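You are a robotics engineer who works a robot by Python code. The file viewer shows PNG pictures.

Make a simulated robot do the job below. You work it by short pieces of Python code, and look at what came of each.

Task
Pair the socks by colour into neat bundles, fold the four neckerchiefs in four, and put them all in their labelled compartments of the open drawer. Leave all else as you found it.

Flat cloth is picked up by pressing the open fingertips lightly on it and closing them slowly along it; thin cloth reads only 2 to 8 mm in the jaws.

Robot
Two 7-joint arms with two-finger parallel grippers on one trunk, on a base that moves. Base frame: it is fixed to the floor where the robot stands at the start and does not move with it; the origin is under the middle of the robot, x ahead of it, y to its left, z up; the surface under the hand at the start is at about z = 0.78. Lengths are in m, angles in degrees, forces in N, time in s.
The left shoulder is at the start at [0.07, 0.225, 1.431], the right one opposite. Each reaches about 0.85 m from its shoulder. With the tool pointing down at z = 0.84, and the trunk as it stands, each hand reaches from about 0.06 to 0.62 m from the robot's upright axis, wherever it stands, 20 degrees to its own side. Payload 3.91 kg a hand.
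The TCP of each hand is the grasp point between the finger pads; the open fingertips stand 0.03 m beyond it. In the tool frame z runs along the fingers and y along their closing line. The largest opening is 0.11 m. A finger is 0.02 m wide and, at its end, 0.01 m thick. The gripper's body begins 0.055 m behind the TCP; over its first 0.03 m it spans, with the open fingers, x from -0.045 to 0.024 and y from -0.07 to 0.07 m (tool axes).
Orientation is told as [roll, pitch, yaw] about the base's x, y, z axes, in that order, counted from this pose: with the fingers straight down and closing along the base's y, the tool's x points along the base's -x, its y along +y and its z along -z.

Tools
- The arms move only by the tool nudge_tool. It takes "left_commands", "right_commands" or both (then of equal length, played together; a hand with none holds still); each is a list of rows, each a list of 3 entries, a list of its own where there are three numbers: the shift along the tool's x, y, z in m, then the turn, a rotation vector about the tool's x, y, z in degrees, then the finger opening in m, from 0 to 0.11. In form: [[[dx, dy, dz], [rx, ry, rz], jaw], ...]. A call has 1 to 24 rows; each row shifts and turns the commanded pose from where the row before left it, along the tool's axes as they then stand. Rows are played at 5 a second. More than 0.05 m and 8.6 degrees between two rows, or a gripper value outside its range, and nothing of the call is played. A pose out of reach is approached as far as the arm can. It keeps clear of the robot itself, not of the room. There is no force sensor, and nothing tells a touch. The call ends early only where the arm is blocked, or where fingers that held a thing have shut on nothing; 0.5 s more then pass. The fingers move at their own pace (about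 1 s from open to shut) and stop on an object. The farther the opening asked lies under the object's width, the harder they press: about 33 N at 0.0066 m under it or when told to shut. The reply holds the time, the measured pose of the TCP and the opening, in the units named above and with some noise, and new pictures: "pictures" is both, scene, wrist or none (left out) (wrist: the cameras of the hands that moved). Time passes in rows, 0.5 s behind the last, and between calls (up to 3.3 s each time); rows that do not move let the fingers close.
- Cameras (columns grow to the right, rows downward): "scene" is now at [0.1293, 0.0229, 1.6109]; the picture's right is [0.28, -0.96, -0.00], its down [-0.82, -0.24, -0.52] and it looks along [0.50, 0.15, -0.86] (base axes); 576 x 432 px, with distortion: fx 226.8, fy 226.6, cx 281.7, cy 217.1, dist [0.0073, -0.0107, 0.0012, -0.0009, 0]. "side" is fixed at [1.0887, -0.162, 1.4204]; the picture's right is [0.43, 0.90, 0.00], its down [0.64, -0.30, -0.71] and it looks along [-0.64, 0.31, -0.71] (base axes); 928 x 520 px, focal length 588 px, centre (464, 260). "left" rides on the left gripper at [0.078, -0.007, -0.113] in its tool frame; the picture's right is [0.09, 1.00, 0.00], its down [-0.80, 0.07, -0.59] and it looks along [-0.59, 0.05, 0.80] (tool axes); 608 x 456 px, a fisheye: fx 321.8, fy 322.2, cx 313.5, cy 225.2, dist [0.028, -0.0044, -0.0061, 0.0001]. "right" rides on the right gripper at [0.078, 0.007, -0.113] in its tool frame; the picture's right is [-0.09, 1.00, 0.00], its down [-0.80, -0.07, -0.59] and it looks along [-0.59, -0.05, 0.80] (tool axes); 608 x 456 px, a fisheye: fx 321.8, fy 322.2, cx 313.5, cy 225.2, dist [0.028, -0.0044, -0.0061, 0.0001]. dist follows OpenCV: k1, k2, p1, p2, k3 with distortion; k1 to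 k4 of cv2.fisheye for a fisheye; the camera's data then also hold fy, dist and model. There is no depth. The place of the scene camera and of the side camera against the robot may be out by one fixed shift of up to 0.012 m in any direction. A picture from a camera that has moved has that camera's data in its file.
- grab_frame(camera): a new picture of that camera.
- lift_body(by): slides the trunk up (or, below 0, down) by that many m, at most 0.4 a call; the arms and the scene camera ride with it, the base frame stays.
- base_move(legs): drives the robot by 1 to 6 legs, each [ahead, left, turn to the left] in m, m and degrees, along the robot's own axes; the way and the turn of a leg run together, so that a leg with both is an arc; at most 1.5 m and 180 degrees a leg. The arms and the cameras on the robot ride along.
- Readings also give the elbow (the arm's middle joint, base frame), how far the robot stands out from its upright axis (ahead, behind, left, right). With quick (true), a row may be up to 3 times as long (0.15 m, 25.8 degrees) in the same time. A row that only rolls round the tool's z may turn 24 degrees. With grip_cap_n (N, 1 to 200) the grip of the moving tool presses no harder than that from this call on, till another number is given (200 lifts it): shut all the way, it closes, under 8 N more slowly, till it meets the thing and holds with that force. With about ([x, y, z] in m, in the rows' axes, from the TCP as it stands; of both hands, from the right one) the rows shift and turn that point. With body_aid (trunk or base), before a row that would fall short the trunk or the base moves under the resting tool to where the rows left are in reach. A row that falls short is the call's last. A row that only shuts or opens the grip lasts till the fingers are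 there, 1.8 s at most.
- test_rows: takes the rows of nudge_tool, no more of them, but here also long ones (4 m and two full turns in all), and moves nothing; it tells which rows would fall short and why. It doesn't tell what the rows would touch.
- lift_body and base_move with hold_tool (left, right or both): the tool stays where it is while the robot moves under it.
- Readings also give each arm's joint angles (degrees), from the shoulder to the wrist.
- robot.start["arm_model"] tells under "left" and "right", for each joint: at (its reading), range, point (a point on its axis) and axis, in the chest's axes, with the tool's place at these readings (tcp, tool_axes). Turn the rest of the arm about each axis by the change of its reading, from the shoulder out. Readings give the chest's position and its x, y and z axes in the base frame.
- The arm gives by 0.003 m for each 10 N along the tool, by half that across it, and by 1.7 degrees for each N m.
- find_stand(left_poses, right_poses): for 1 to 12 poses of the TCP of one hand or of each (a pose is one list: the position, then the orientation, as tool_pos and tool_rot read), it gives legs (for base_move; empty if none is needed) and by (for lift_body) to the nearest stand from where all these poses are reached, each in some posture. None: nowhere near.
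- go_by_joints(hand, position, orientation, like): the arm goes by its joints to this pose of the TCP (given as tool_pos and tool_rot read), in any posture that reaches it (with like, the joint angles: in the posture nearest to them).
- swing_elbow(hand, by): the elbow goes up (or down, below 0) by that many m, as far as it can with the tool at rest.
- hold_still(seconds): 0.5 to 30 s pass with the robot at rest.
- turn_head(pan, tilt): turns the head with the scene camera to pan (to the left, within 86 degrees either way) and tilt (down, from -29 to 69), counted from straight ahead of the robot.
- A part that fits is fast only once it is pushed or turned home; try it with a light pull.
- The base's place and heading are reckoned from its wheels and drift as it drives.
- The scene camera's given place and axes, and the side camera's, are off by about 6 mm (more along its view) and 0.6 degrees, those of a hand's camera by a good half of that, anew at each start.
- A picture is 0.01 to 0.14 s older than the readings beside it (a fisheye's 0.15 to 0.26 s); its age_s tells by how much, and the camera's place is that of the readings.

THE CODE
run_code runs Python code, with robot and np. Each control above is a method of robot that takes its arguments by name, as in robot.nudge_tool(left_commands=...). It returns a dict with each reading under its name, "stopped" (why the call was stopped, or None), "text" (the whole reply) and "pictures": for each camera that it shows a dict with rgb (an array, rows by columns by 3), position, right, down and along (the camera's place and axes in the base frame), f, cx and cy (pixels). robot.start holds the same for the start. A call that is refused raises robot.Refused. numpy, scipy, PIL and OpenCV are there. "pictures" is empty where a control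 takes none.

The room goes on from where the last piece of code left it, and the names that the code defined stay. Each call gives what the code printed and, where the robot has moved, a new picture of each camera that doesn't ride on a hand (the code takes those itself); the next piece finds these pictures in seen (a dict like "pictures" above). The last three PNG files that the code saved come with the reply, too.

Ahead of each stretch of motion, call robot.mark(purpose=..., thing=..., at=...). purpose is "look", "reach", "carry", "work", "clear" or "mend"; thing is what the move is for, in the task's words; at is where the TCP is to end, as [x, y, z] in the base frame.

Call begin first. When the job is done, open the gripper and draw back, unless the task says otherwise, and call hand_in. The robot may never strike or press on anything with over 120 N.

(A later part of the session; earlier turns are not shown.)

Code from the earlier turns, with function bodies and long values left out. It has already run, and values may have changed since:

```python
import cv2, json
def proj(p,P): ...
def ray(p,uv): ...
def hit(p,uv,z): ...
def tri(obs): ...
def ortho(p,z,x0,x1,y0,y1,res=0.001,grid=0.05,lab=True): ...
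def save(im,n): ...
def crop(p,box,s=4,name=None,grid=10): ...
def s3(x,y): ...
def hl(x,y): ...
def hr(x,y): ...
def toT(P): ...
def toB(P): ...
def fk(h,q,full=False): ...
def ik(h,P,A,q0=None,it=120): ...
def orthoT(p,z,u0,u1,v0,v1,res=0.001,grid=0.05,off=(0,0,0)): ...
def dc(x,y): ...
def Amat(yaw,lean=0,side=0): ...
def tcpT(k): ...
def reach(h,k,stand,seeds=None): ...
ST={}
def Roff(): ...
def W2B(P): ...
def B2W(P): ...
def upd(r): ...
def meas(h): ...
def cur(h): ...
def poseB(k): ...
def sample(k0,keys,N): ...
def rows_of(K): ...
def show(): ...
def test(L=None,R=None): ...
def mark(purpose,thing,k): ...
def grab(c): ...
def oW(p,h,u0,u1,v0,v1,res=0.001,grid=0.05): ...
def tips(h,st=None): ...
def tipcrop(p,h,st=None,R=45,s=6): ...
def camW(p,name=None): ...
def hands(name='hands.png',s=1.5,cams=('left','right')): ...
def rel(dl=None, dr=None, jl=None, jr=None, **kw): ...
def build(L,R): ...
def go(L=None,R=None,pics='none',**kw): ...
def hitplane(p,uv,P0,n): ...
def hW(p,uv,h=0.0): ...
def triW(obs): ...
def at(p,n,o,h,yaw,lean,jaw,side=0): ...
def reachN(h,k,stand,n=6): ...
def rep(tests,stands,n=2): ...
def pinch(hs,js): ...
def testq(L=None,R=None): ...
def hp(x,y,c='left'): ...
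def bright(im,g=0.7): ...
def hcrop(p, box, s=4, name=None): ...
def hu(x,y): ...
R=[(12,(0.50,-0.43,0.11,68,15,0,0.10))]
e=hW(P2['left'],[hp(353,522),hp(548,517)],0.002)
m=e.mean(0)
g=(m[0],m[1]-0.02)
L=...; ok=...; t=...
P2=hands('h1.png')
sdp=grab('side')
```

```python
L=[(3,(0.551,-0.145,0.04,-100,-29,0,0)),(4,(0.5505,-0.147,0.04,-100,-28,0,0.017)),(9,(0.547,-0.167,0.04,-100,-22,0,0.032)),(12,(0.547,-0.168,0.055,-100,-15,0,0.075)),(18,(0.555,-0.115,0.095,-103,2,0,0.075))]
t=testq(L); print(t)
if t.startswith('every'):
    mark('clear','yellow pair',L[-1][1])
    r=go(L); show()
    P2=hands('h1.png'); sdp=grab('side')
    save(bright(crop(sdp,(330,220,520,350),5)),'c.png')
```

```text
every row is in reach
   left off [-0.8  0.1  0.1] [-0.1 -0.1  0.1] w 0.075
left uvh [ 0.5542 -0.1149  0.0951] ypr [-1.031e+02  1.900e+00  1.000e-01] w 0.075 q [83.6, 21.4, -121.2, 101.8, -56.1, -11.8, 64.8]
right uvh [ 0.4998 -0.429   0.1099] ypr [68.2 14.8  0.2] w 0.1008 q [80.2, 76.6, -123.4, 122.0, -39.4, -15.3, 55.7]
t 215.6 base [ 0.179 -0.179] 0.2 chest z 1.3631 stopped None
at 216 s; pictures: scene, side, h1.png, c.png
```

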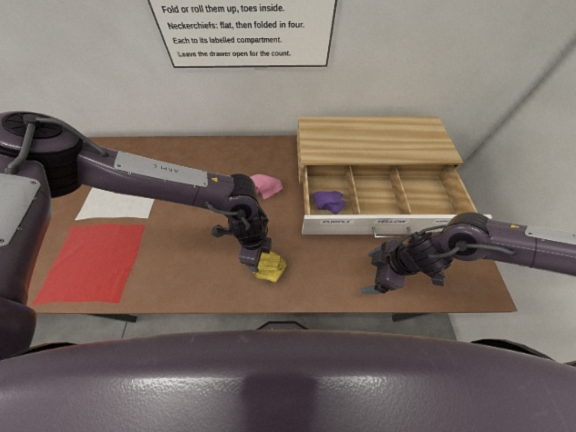

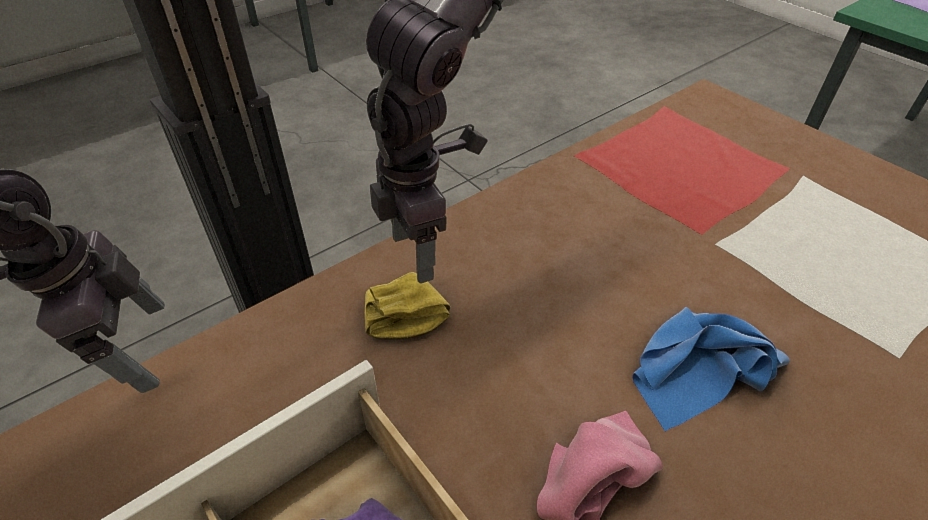

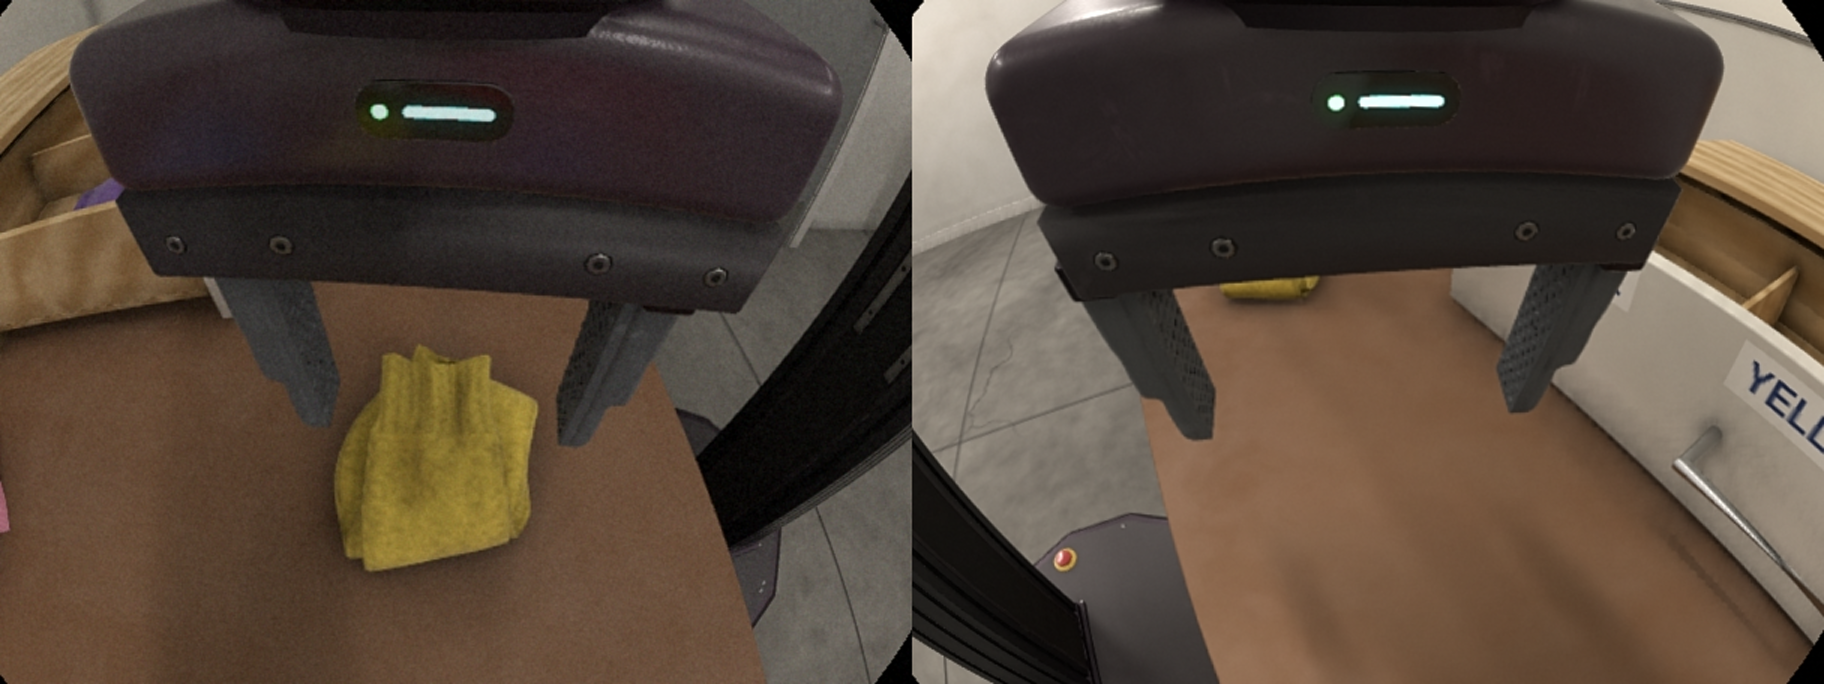

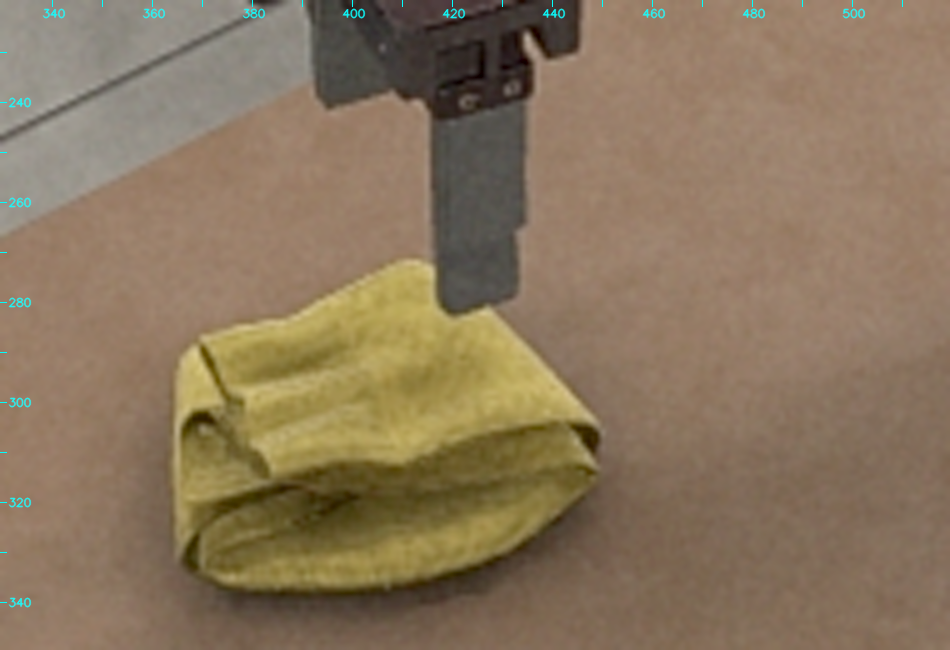

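```python
print(hW(P2['left'],[hp(335,480),hp(537,405),hp(530,520),hp(365,570),hp(510,540)],0.012), hW(P2['left'],[hp(383,355),hp(490,355)],0.035))
L=[(6,(0.555,-0.03,0.12,-97,8,0,0.06)),(14,(0.54,0.12,0.12,-80,15,0,0.035))]
R=[(3,(0.503,-0.41,0.112,69,14,0,0.105)),(12,(0.54,-0.20,0.10,73,5,0,0.11)),(17,(0.553,-0.133,0.06,75,0,0,0.11))]
t=testq(L,R); print(t); print(testq(None,R+[(22,(0.553,-0.133,0.002,75,0,0,0.11))]))
if t.startswith('every'):
    mark('reach','yellow bundle',R[-1][1])
    r=go(L,R); show()
    P2=hands('h1.png'); sdp=grab('side')
    save(np.hstack([bright(oW(P2['right'],0.012,0.45,0.68,-0.25,0.0,0.0004,0.02)),bright(oW(sdp,0.012,0.45,0.68,-0.25,0.0,0.0004,0.02))]),'o.png')
```

```text
[[ 0.6057 -0.1307]
 [ 0.4949 -0.1598]
 [ 0.5139 -0.0969]
 [ 0.5939 -0.0836]
 [ 0.5254 -0.0888]] [[ 0.5748 -0.1881]
 [ 0.5192 -0.1804]]
every row is in reach
right hand would fall short: row 14, 15, 16, 17, 20, 21, 22 (row 14: the arm would meet the other arm; short by 0.011 m and 1.0 degrees; the last pose is in reach with the trunk moved by -0.4 m; with body_aid the robot looks for a
   left off [ 1.2 -0.5 -1.8] [0.  0.2 0. ] w 0.0351
   right off [1.9 0.8 1.2] [-0.   0.1  0. ] w 0.1078
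left uvh [0.5412 0.1195 0.1182] ypr [-80.   15.2   0. ] w 0.0351 q [85.8, 76.6, -122.5, 111.6, -45.7, -2.2, 39.5]
right uvh [ 0.5549 -0.1322  0.0612] ypr [75.   0.1  0. ] w 0.1078 q [71.2, 1.4, -112.0, 79.8, -64.4, -14.9, 93.9]
t 220.2 base [ 0.179 -0.179] 0.2 chest z 1.3619 stopped None
at 220 s; pictures: scene, side, h1.png, o.png
```

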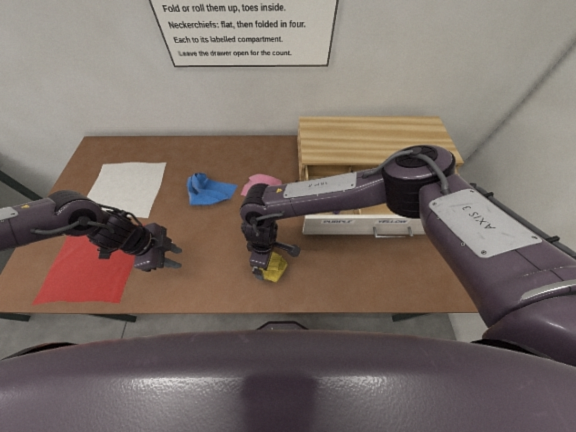

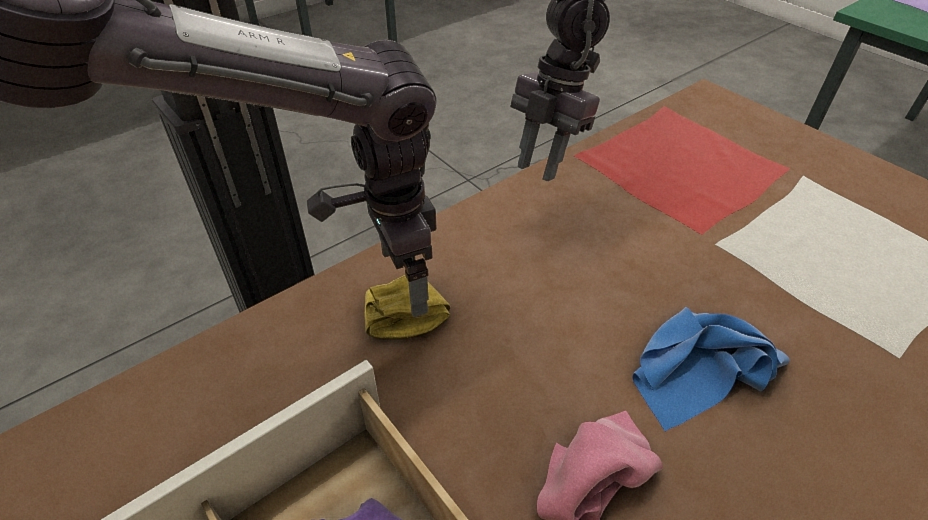

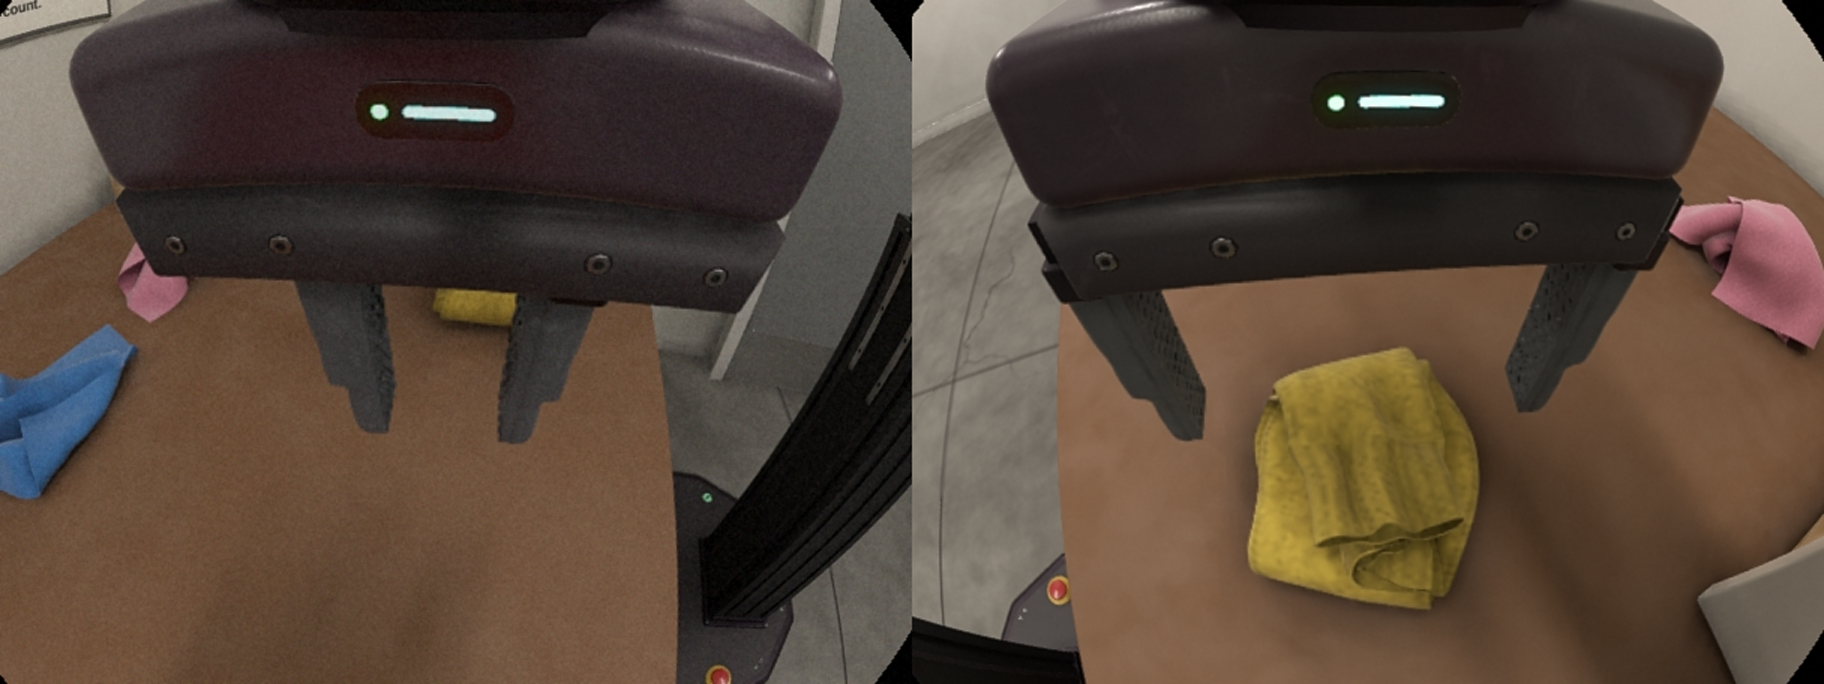

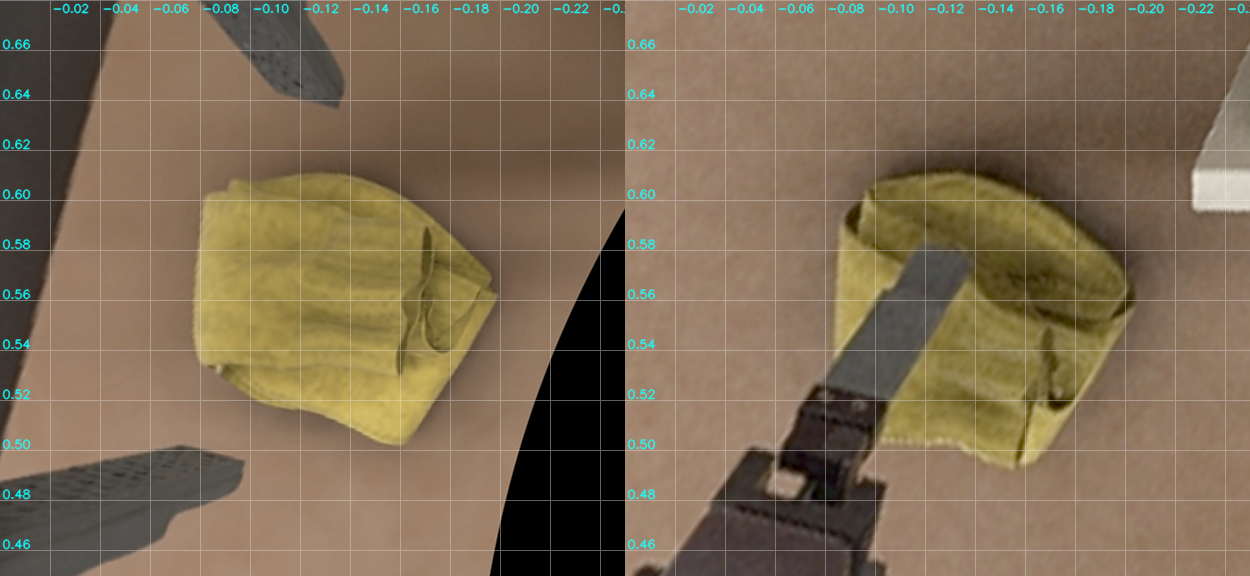

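```python
R=[(7,(0.559,-0.136,0.0025,75,0,0,0.11))]
print(testq(None,R))
r=go(None,R)
r=rel(None,[(0,0,0)]*3,None,[0.07,0.04,0.018],grip_cap_n=10); print(ST['right_width'])
R=[(5,(0.56,-0.145,0.06,75,0,0,0.018)),(11,(0.60,-0.25,0.18,77,3,0,0.018)),(17,(0.71,-0.43,0.19,80,3,0,0.018)),(23,(0.795,-0.532,0.165,82,0,0,0.018))]
t=testq(None,R); print(t); print(testq(None,R+[(31,(0.797,-0.532,0.028,82,0,0,0.018))]))
if t.startswith('every'):
    mark('carry','yellow bundle',(0.797,-0.532,0.028,82,0,0))
    r=go(None,R); show()
P2=hands('h1.png',2,('right',)); PD2=P2['right']
save(np.hstack([oW(PD2,0.10,0.62,1.0,-0.75,-0.35,0.0007),oW(PD2,0.022,0.62,1.0,-0.75,-0.35,0.0007)]),'o.png')
```

```text
every row is in reach
   right off [ 0.3 -0.3 -0.3] [0.  0.1 0. ] w 0.1078
STOPPED stopped in row 3 (right hand): the held thing left the tool; the commanded pose is now the measured one
0.0181
every row is in reach
every row is in reach
   right off [-0.5  0.3  0.2] [ 0.1 -0.   0. ] w 0.0178
left uvh [0.5411 0.1192 0.1183] ypr [-80.   15.2   0. ] w 0.0351 q [85.7, 76.7, -122.6, 111.5, -45.4, -2.1, 39.2]
right uvh [ 0.7945 -0.5317  0.1652] ypr [82.1 -0.   0. ] w 0.0178 q [86.9, 30.6, -117.7, 44.6, -66.5, 18.3, 26.7]
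t 235.2 base [ 0.179 -0.179] 0.2 chest z 1.3631 stopped None
at 235 s; pictures: scene, side, h1.png, o.png
```

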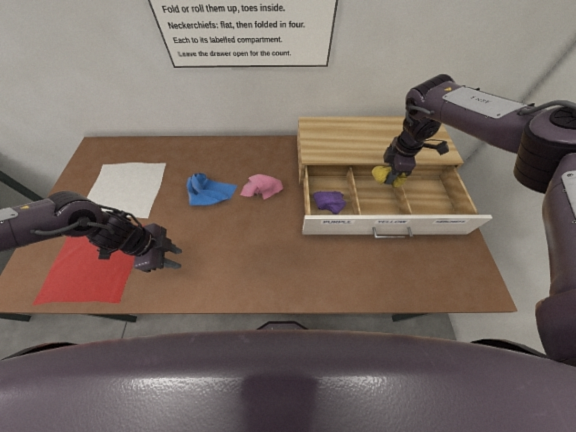

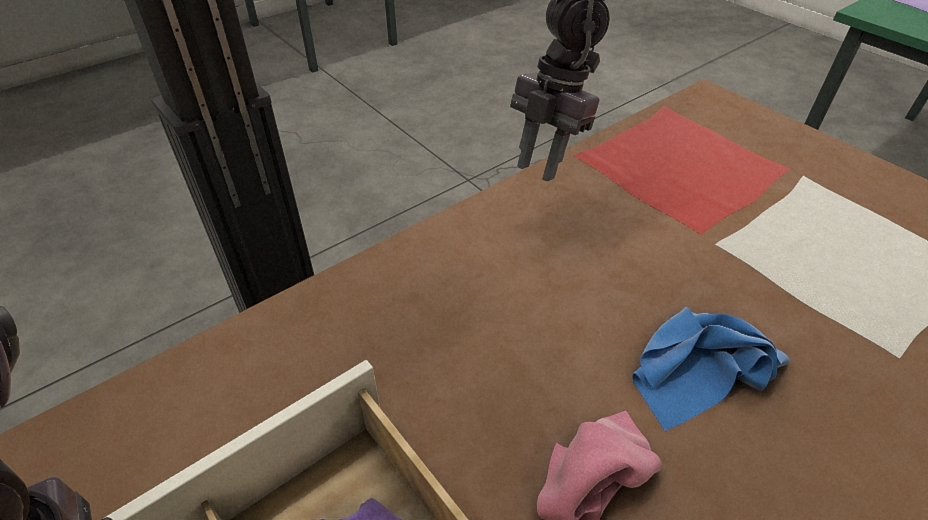

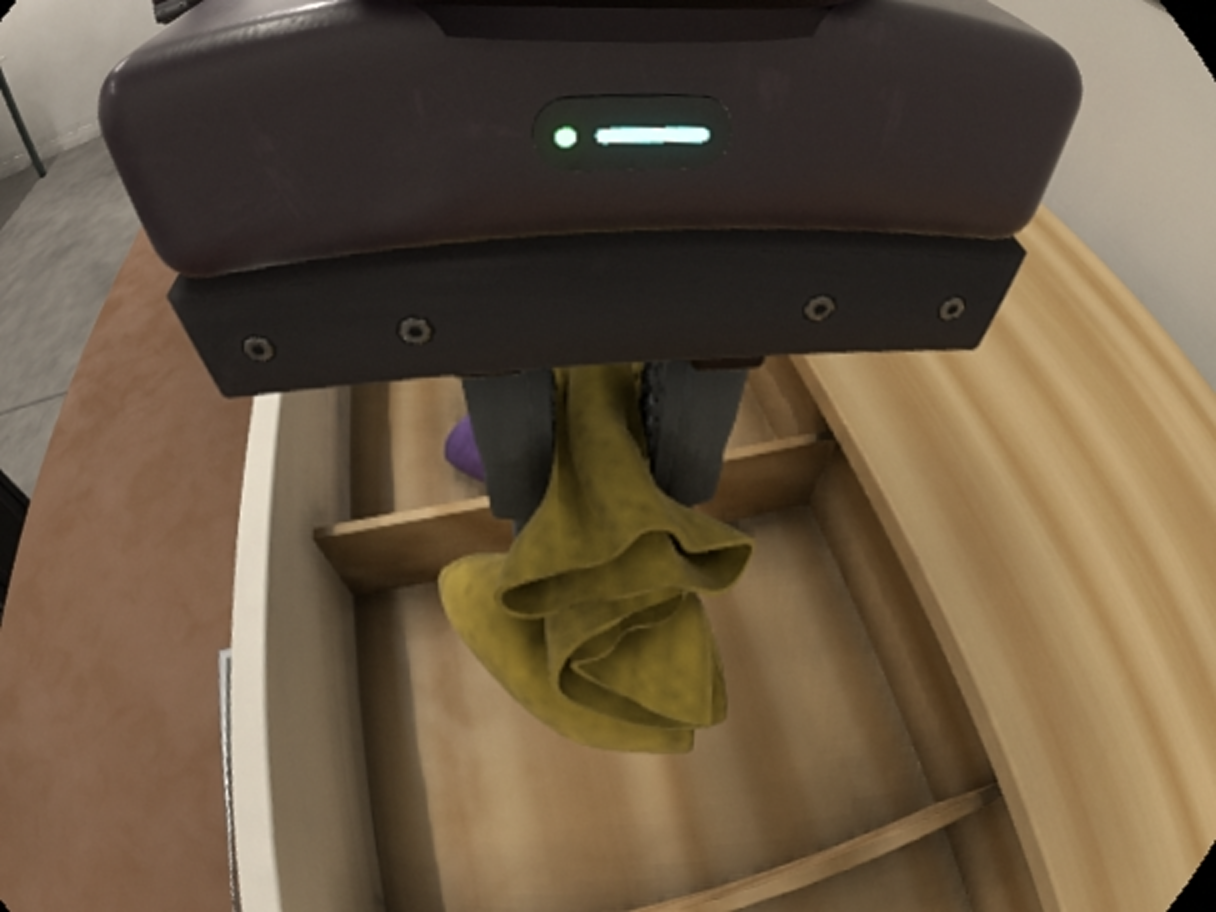

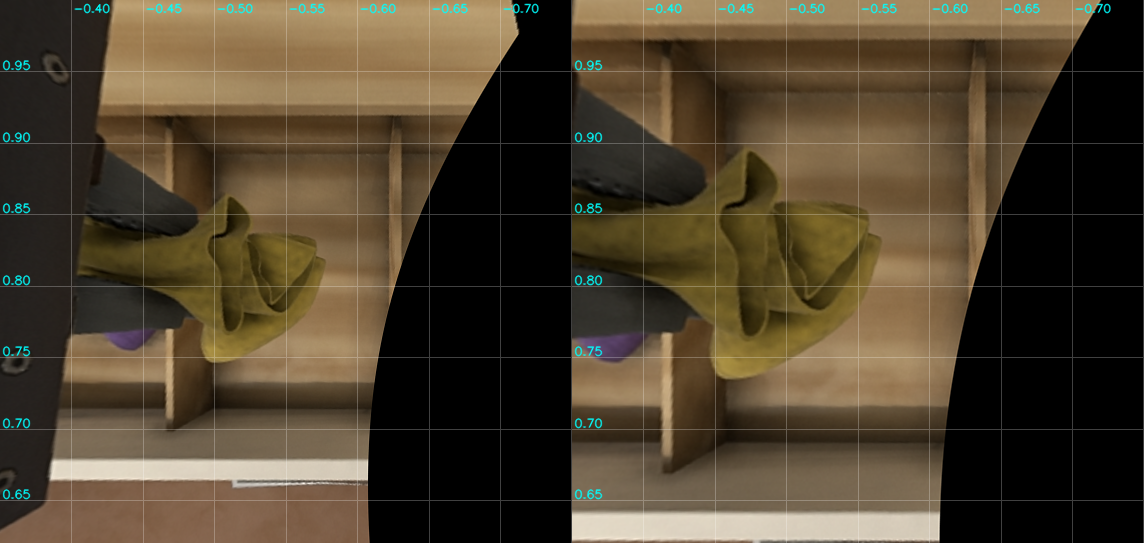

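```python
R=[(11,(0.797,-0.538,0.028,82,0,0,0.018))]
print(testq(None,R))
r=go(None,R)
mark('clear','yellow bundle',(0.78,-0.53,0.165,82,0,0))
R=[(1,(0.797,-0.538,0.028,82,0,0,0.05)),(4,(0.797,-0.538,0.031,82,0,0,0.11)),(14,(0.787,-0.53,0.165,78,0,0,0.11))]
r=go(None,R,grip_cap_n=200); show()
P2=hands('h1.png',2,('right',))
```

```text
every row is in reach
   right off [ 0.2  0.5 -0.7] [ 0.1 -0.1  0. ] w 0.0178
   right off [ 0.6 -0.6  0.3] [-0.3  0.1 -0.2] w 0.1095
left uvh [0.5411 0.1193 0.1182] ypr [-80.   15.2   0. ] w 0.0351 q [85.7, 76.7, -122.6, 111.5, -45.5, -2.1, 39.2]
right uvh [ 0.7876 -0.5306  0.1653] ypr [77.7  0.1 -0.2] w 0.1095 q [43.7, 11.7, 20.9, 48.3, -67.0, -96.5, -33.7]
t 245.8 base [ 0.179 -0.179] 0.2 chest z 1.3625 stopped None
at 246 s; pictures: scene, side, h1.png
```

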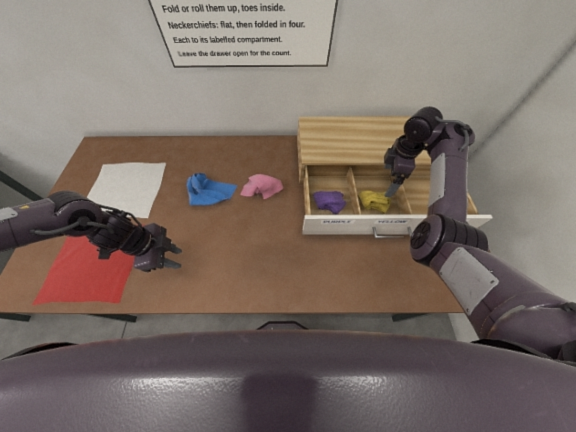

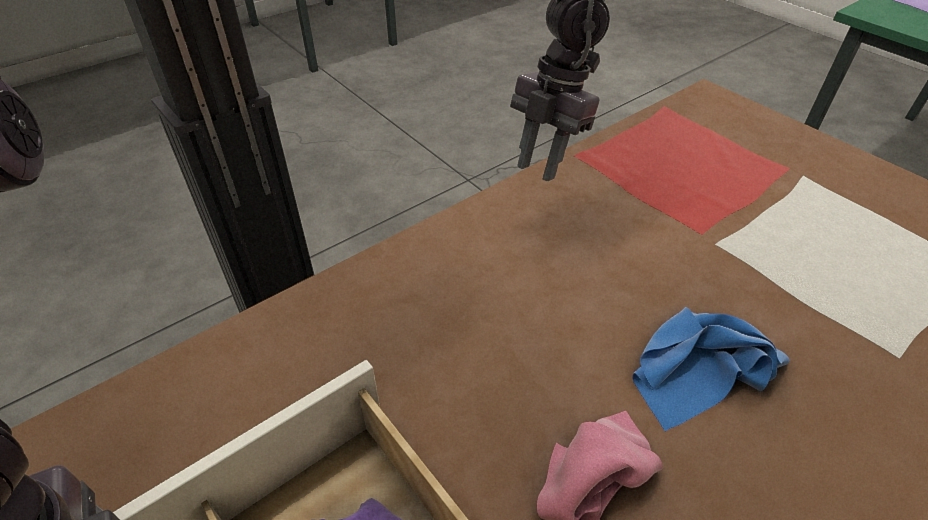

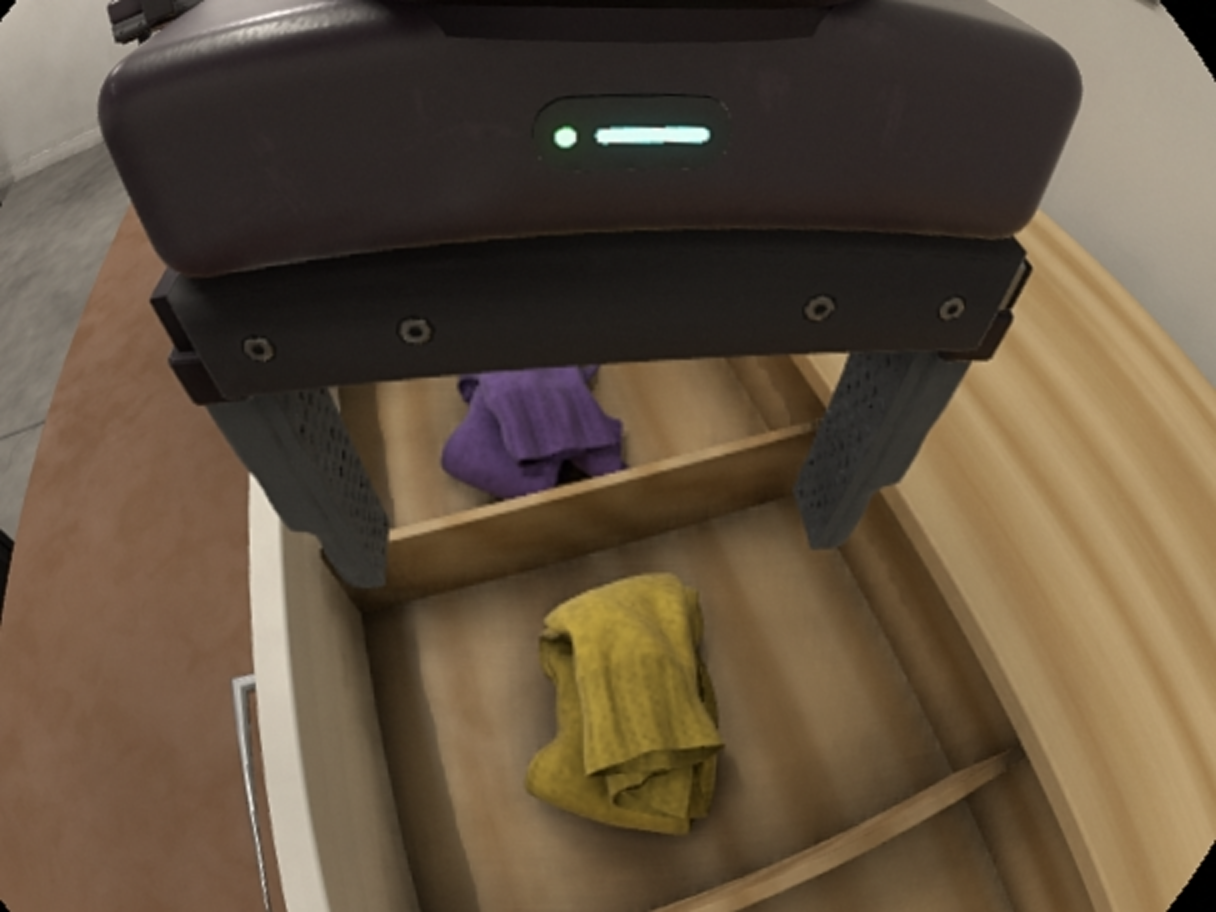

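```python
sdp=grab('side')
print('red corners',hW(sdp,[(577,156),(665,107),(790,168),(703,234)],0.001))
mark('reach','red neckerchief',(0.577,0.36,0.0,90,10,0))
r=upd(robot.base_move(legs=[[0,0.64,-0.2]])); show()
L=[(9,(0.565,0.64,0.10,-86,13,0,0.04)),(18,(0.577,0.565,0.04,-90,10,0,0.04))]
R=[(9,(0.67,0.25,0.135,84,6,0,0.07)),(18,(0.577,0.36,0.04,90,10,0,0.04))]
t=testq(L,R); print(t)
if t.startswith('every'):
    r=go(L,R); show()
P2=hands('h1.png'); sdp=grab('side'); scp=grab('scene')
save(np.hstack([oW(p,0.001,0.40,0.78,0.28,0.66,0.0008,0.02) for p in (P2['left'],P2['right'],sdp,scp)]),'o.png')
```

```text
red corners [[0.4472 0.3285]
 [0.4416 0.5986]
 [0.7169 0.6022]
 [0.723  0.3277]]
left uvh [0.541  0.7641 0.118 ] ypr [-80.3  15.2   0. ] w 0.0351 q [85.7, 76.7, -122.6, 111.5, -45.5, -2.1, 39.2]
right uvh [0.7841 0.1128 0.1655] ypr [77.4  0.1 -0.2] w 0.1095 q [43.7, 11.7, 20.9, 48.4, -67.0, -96.6, -33.7]
t 250.2 base [0.18  0.463] 0.0 chest z 1.3625 stopped None
every row is in reach
   left off [ 0.1 -0.4  0.1] [ 0.1  0.2 -0.2] w 0.0412
   right off [-0.8 -0.7  0.2] [-0.1 -0.   0.1] w 0.0398
left uvh [0.5771 0.5646 0.0401] ypr [-89.9  10.2  -0.2] w 0.0412 q [73.1, 32.5, -118.1, 93.9, -44.6, -11.3, 57.6]
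right uvh [0.5762 0.3593 0.0402] ypr [89.9 10.   0.1] w 0.0398 q [-9.9, -9.1, -4.1, 97.4, -8.2, -87.6, -79.3]
t 255.2 base [0.18  0.463] 0.0 chest z 1.3626 stopped None
at 255 s; pictures: scene, side, h1.png, o.png
```

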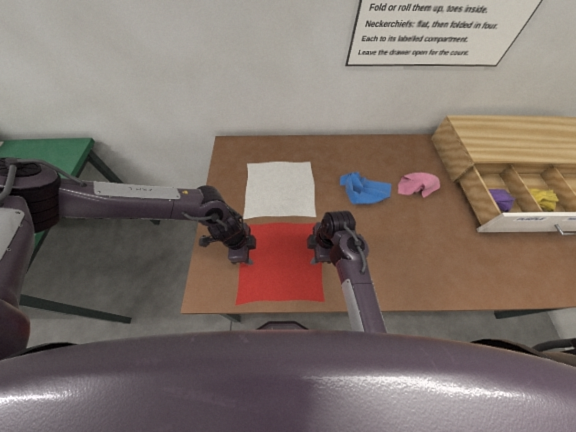

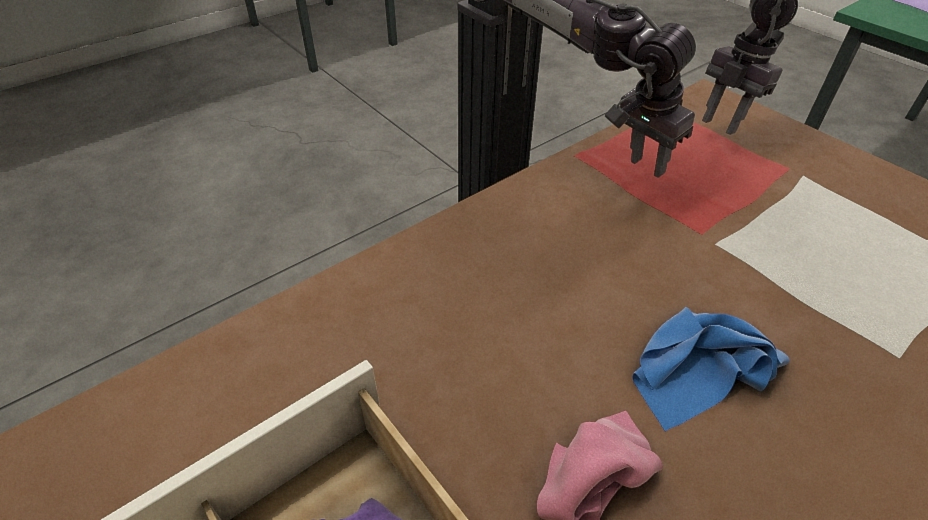

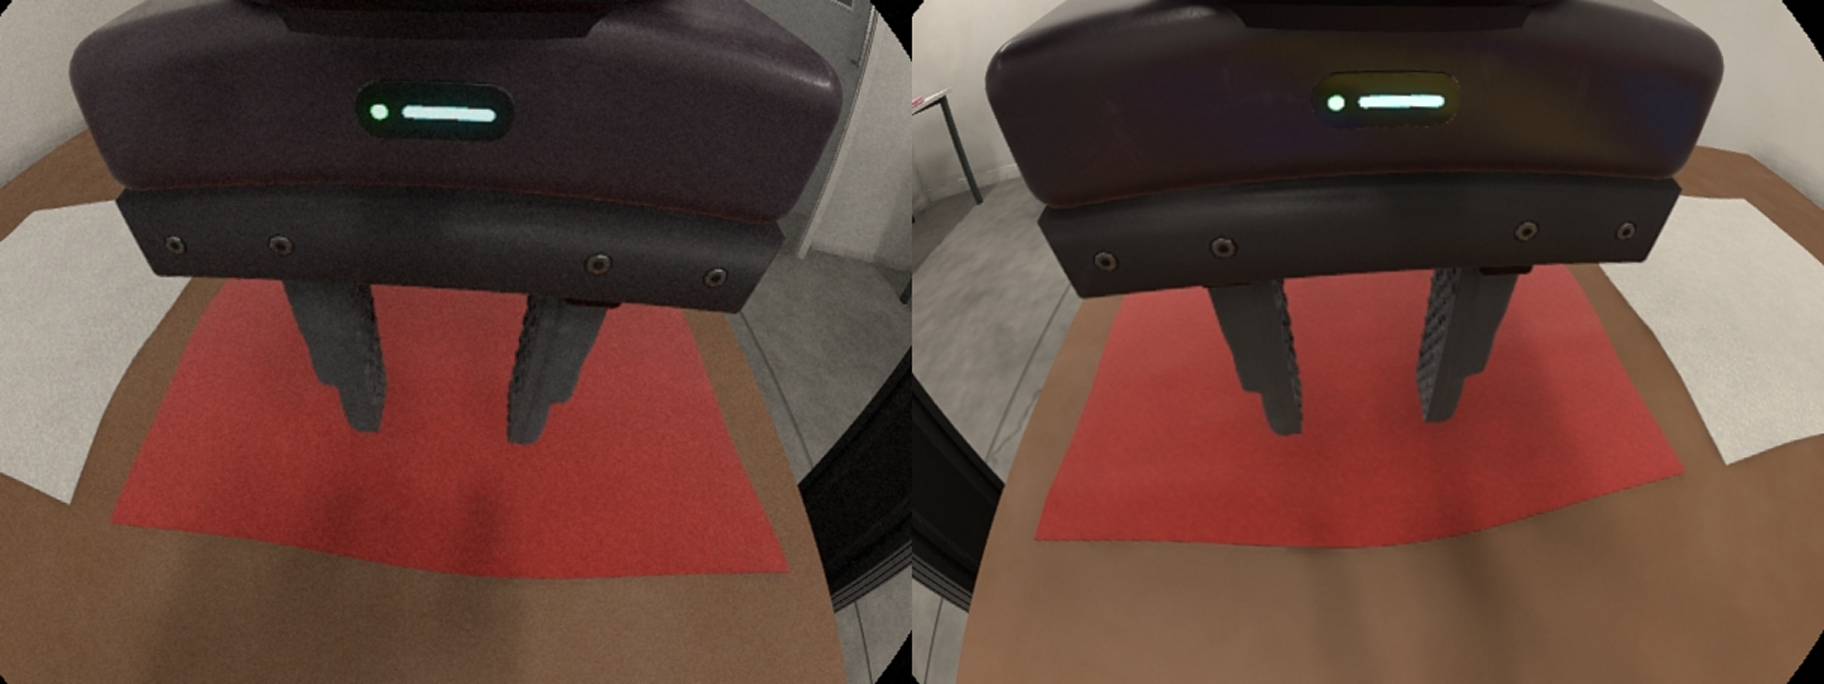

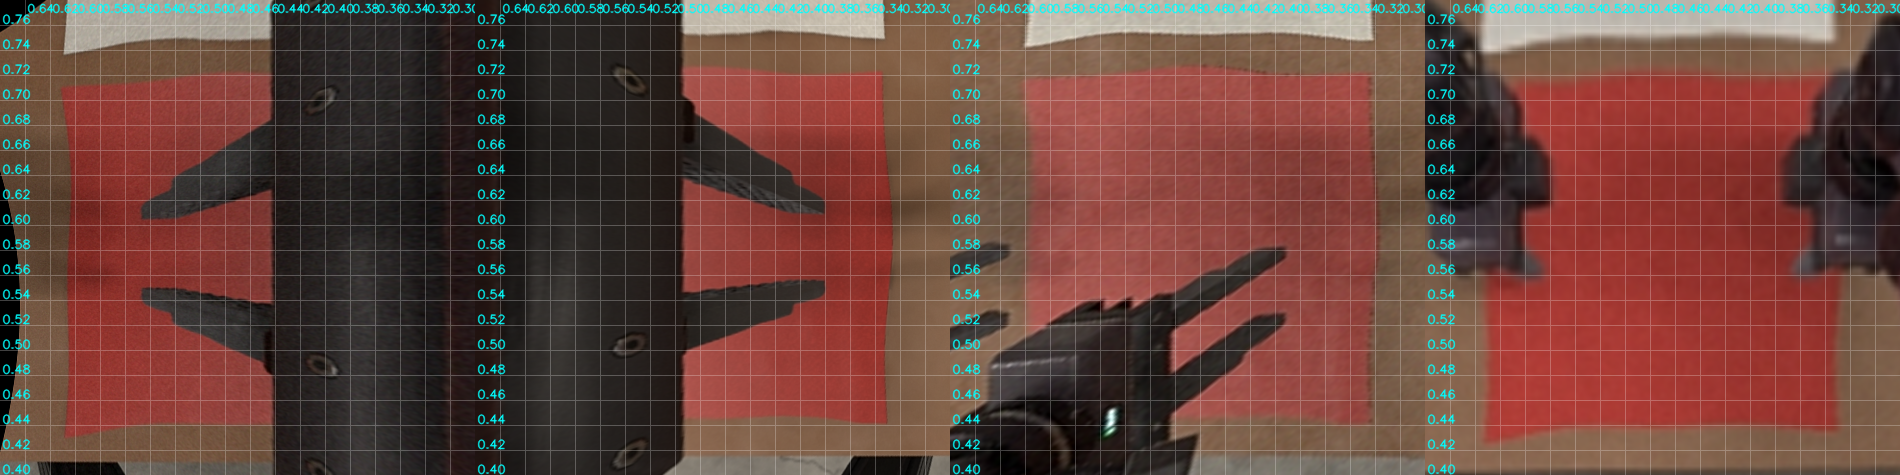

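```python
def tipproj(p,h):
    P,A=meas(h); w=ST[h+'_width']
    X=np.array([P+A@[0.007,s*w/2,0.03] for s in(-1,1)]); U=proj(p,X); return np.c_[607-U[:,0],455-U[:,1]]
ims=[]
for h in('left','right'):
    U=tipproj(P2[h],h); print(h,U.round(1))
    im=hcrop(P2[h],(215,245,395,315),5)
    for x,y in U: cv2.circle(im,(int((x-215+0.5)*5),int((y-245+0.5)*5)),3,(0,255,0),-1)
    ims.append(im)
save(np.hstack(ims),'c.png')
a=hW(P2['left'],[hp(112,522),hp(790,571)],0.001); b=hW(P2['right'],[hp(1035,540,'right'),hp(1684,471,'right')],0.001)
print(a,a.mean(0),b,b.mean(0))
```

```text
left [[334.5 290.1]
 [251.9 283.6]]
right [[333.3 282.7]
 [253.4 289. ]]
[[0.7091 0.6112]
 [0.4299 0.6086]] [0.5695 0.6099] [[0.4423 0.3305]
 [0.7227 0.3352]] [0.5825  0.33285]
at 255 s; pictures: c.png
```

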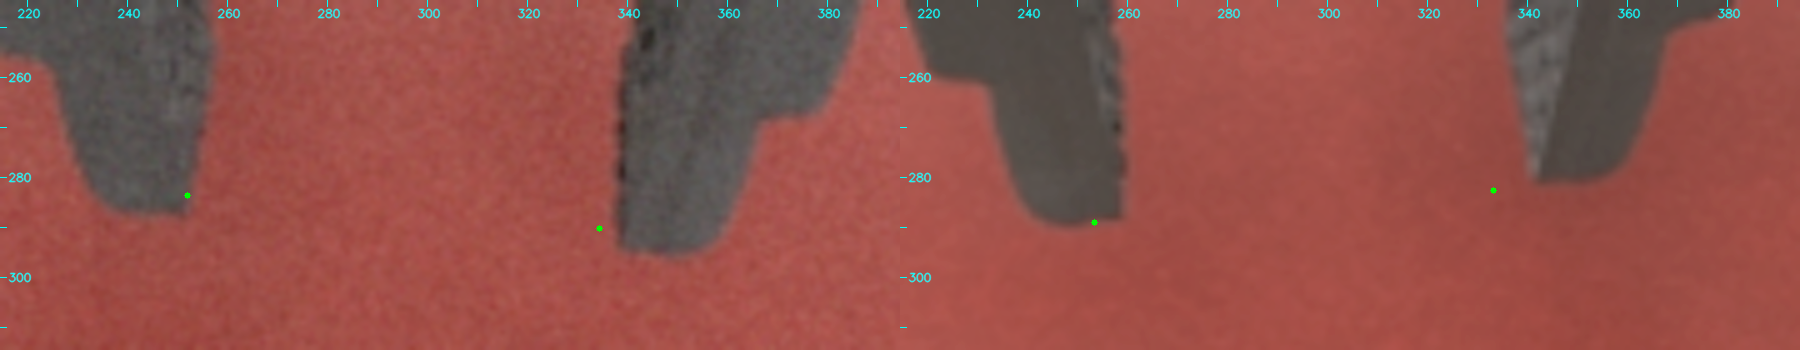

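```python
HC={'left':(0.0008,0.0012),'right':(0.0033,-0.0012)}
def grab(c):
    p=dict(robot.grab_frame(camera=c)['pictures'][c])
    if c in HC: p['position']=np.array(p['position'])+np.array(p['right'])*HC[c][0]+np.array(p['down'])*HC[c][1]
    return p
L=[(6,(0.574,0.574,-0.0003,-89,10,0,0.0412))]; R=[(6,(0.580,0.366,-0.0003,91,10,0,0.04))]
r=go(L,R); 
pinch('lr',[0.03,0.02,0.012,0]); show()
P2=hands('h1.png')
```

```text
left off [ 0.9 -0.4  3. ] [ 0.  -0.1  0.2] w 0.0412
   right off [0.2 0.2 3. ] [-0.  -0.1 -0.2] w 0.0398
pinch 0.0018 0.0029 7.2
left uvh [0.5746 0.5737 0.0028] ypr [-89.1  10.1   0.3] w 0.0018 q [69.0, 31.1, -120.1, 88.4, -39.5, -11.5, 54.8]
right uvh [0.5805 0.3666 0.0027] ypr [91.1  9.9 -0.5] w 0.0029 q [-7.8, -8.0, -5.0, 89.4, -8.5, -81.1, -79.0]
t 263.8 base [0.18  0.463] 0.0 chest z 1.363 stopped None
at 264 s; pictures: scene, side, h1.png
```

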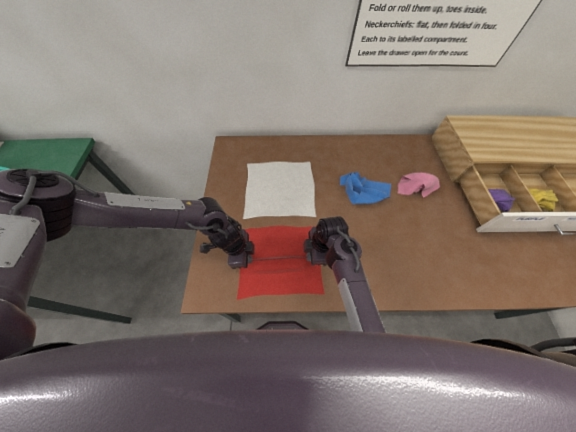

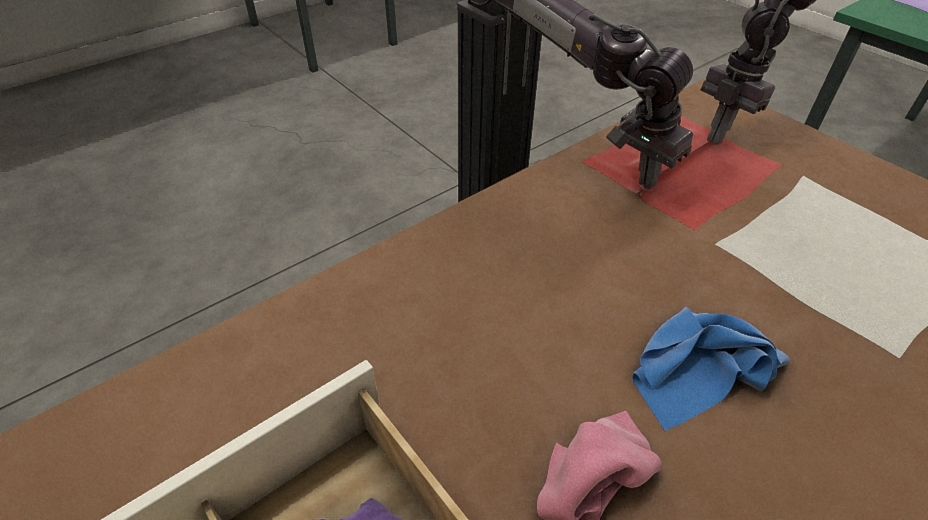

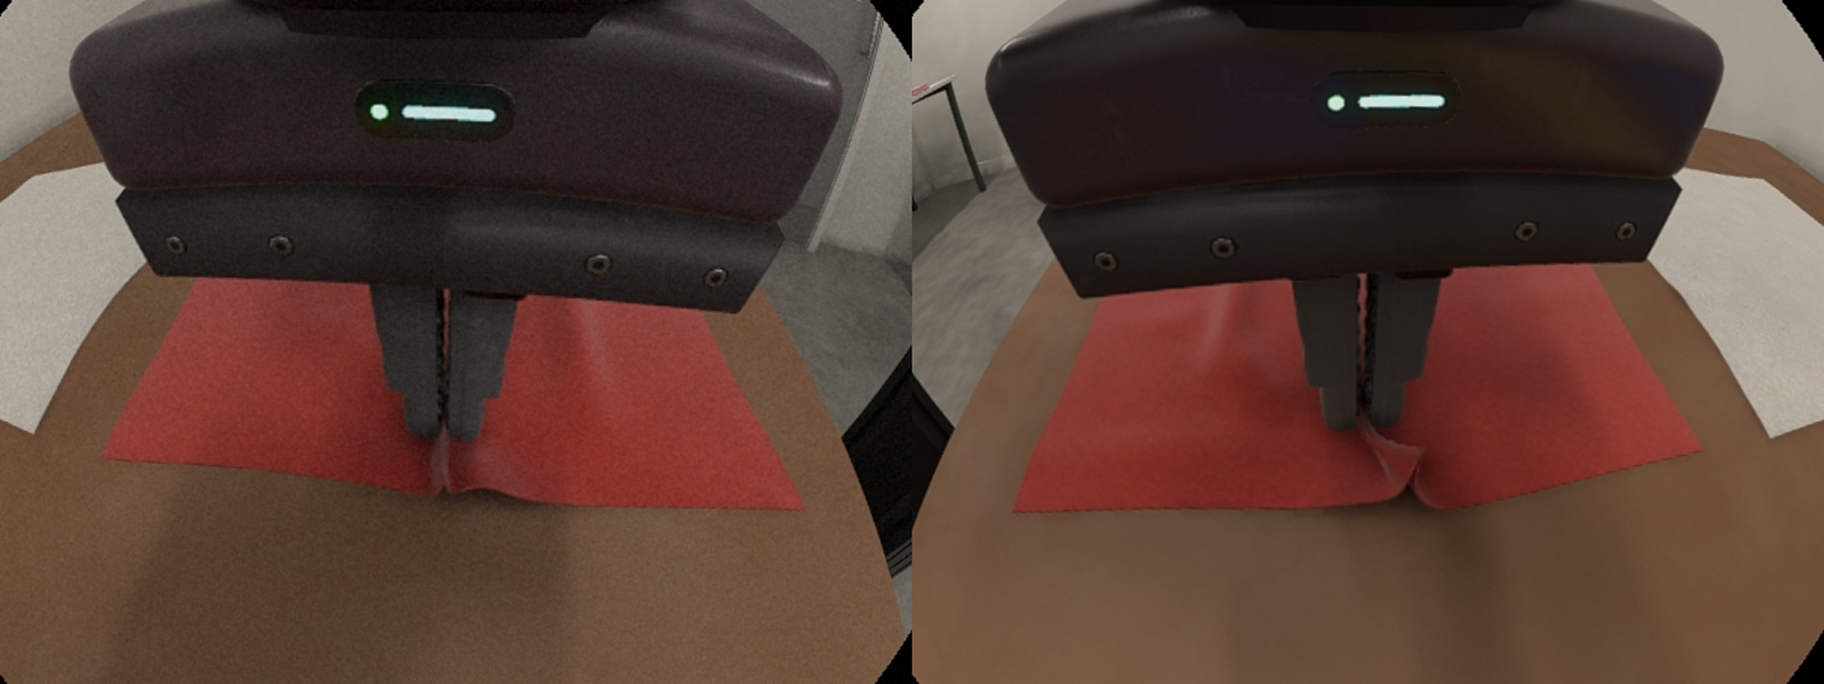

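```python
L=[(7,(0.580,0.574,0.07,-89.5,10,0,0)),(16,(0.655,0.575,0.15,-90,10,0,0))]
R=[(7,(0.584,0.366,0.07,90.5,10,0,0)),(16,(0.655,0.365,0.15,90,10,0,0))]
t=testq(L,R); print(t)
mark('work','red neckerchief',R[-1][1])
r=go(L,R); show()
P2=hands('h1.png'); sdp=grab('side')
save(bright(crop(sdp,(600,40,860,250),4)),'c.png')
```

```text
every row is in reach
   left off [-0.2 -1.3  0.3] [ 0.  -0.2 -0.2] w 0.0018
   right off [ 1.3 -0.3 -0.8] [-0.1  0.3  0.4] w 0.0018
left uvh [0.6548 0.5737 0.1503] ypr [-90.    9.8  -0.2] w 0.0018 q [87.2, 33.8, -112.9, 93.6, -57.3, 1.2, 59.4]
right uvh [0.6563 0.3647 0.1492] ypr [89.9 10.3  0.4] w 0.0018 q [64.8, 34.6, -81.0, 88.4, -75.3, -13.5, 48.6]
t 269.9 base [0.18  0.463] 0.0 chest z 1.3619 stopped None
at 270 s; pictures: scene, side, h1.png, c.png
```

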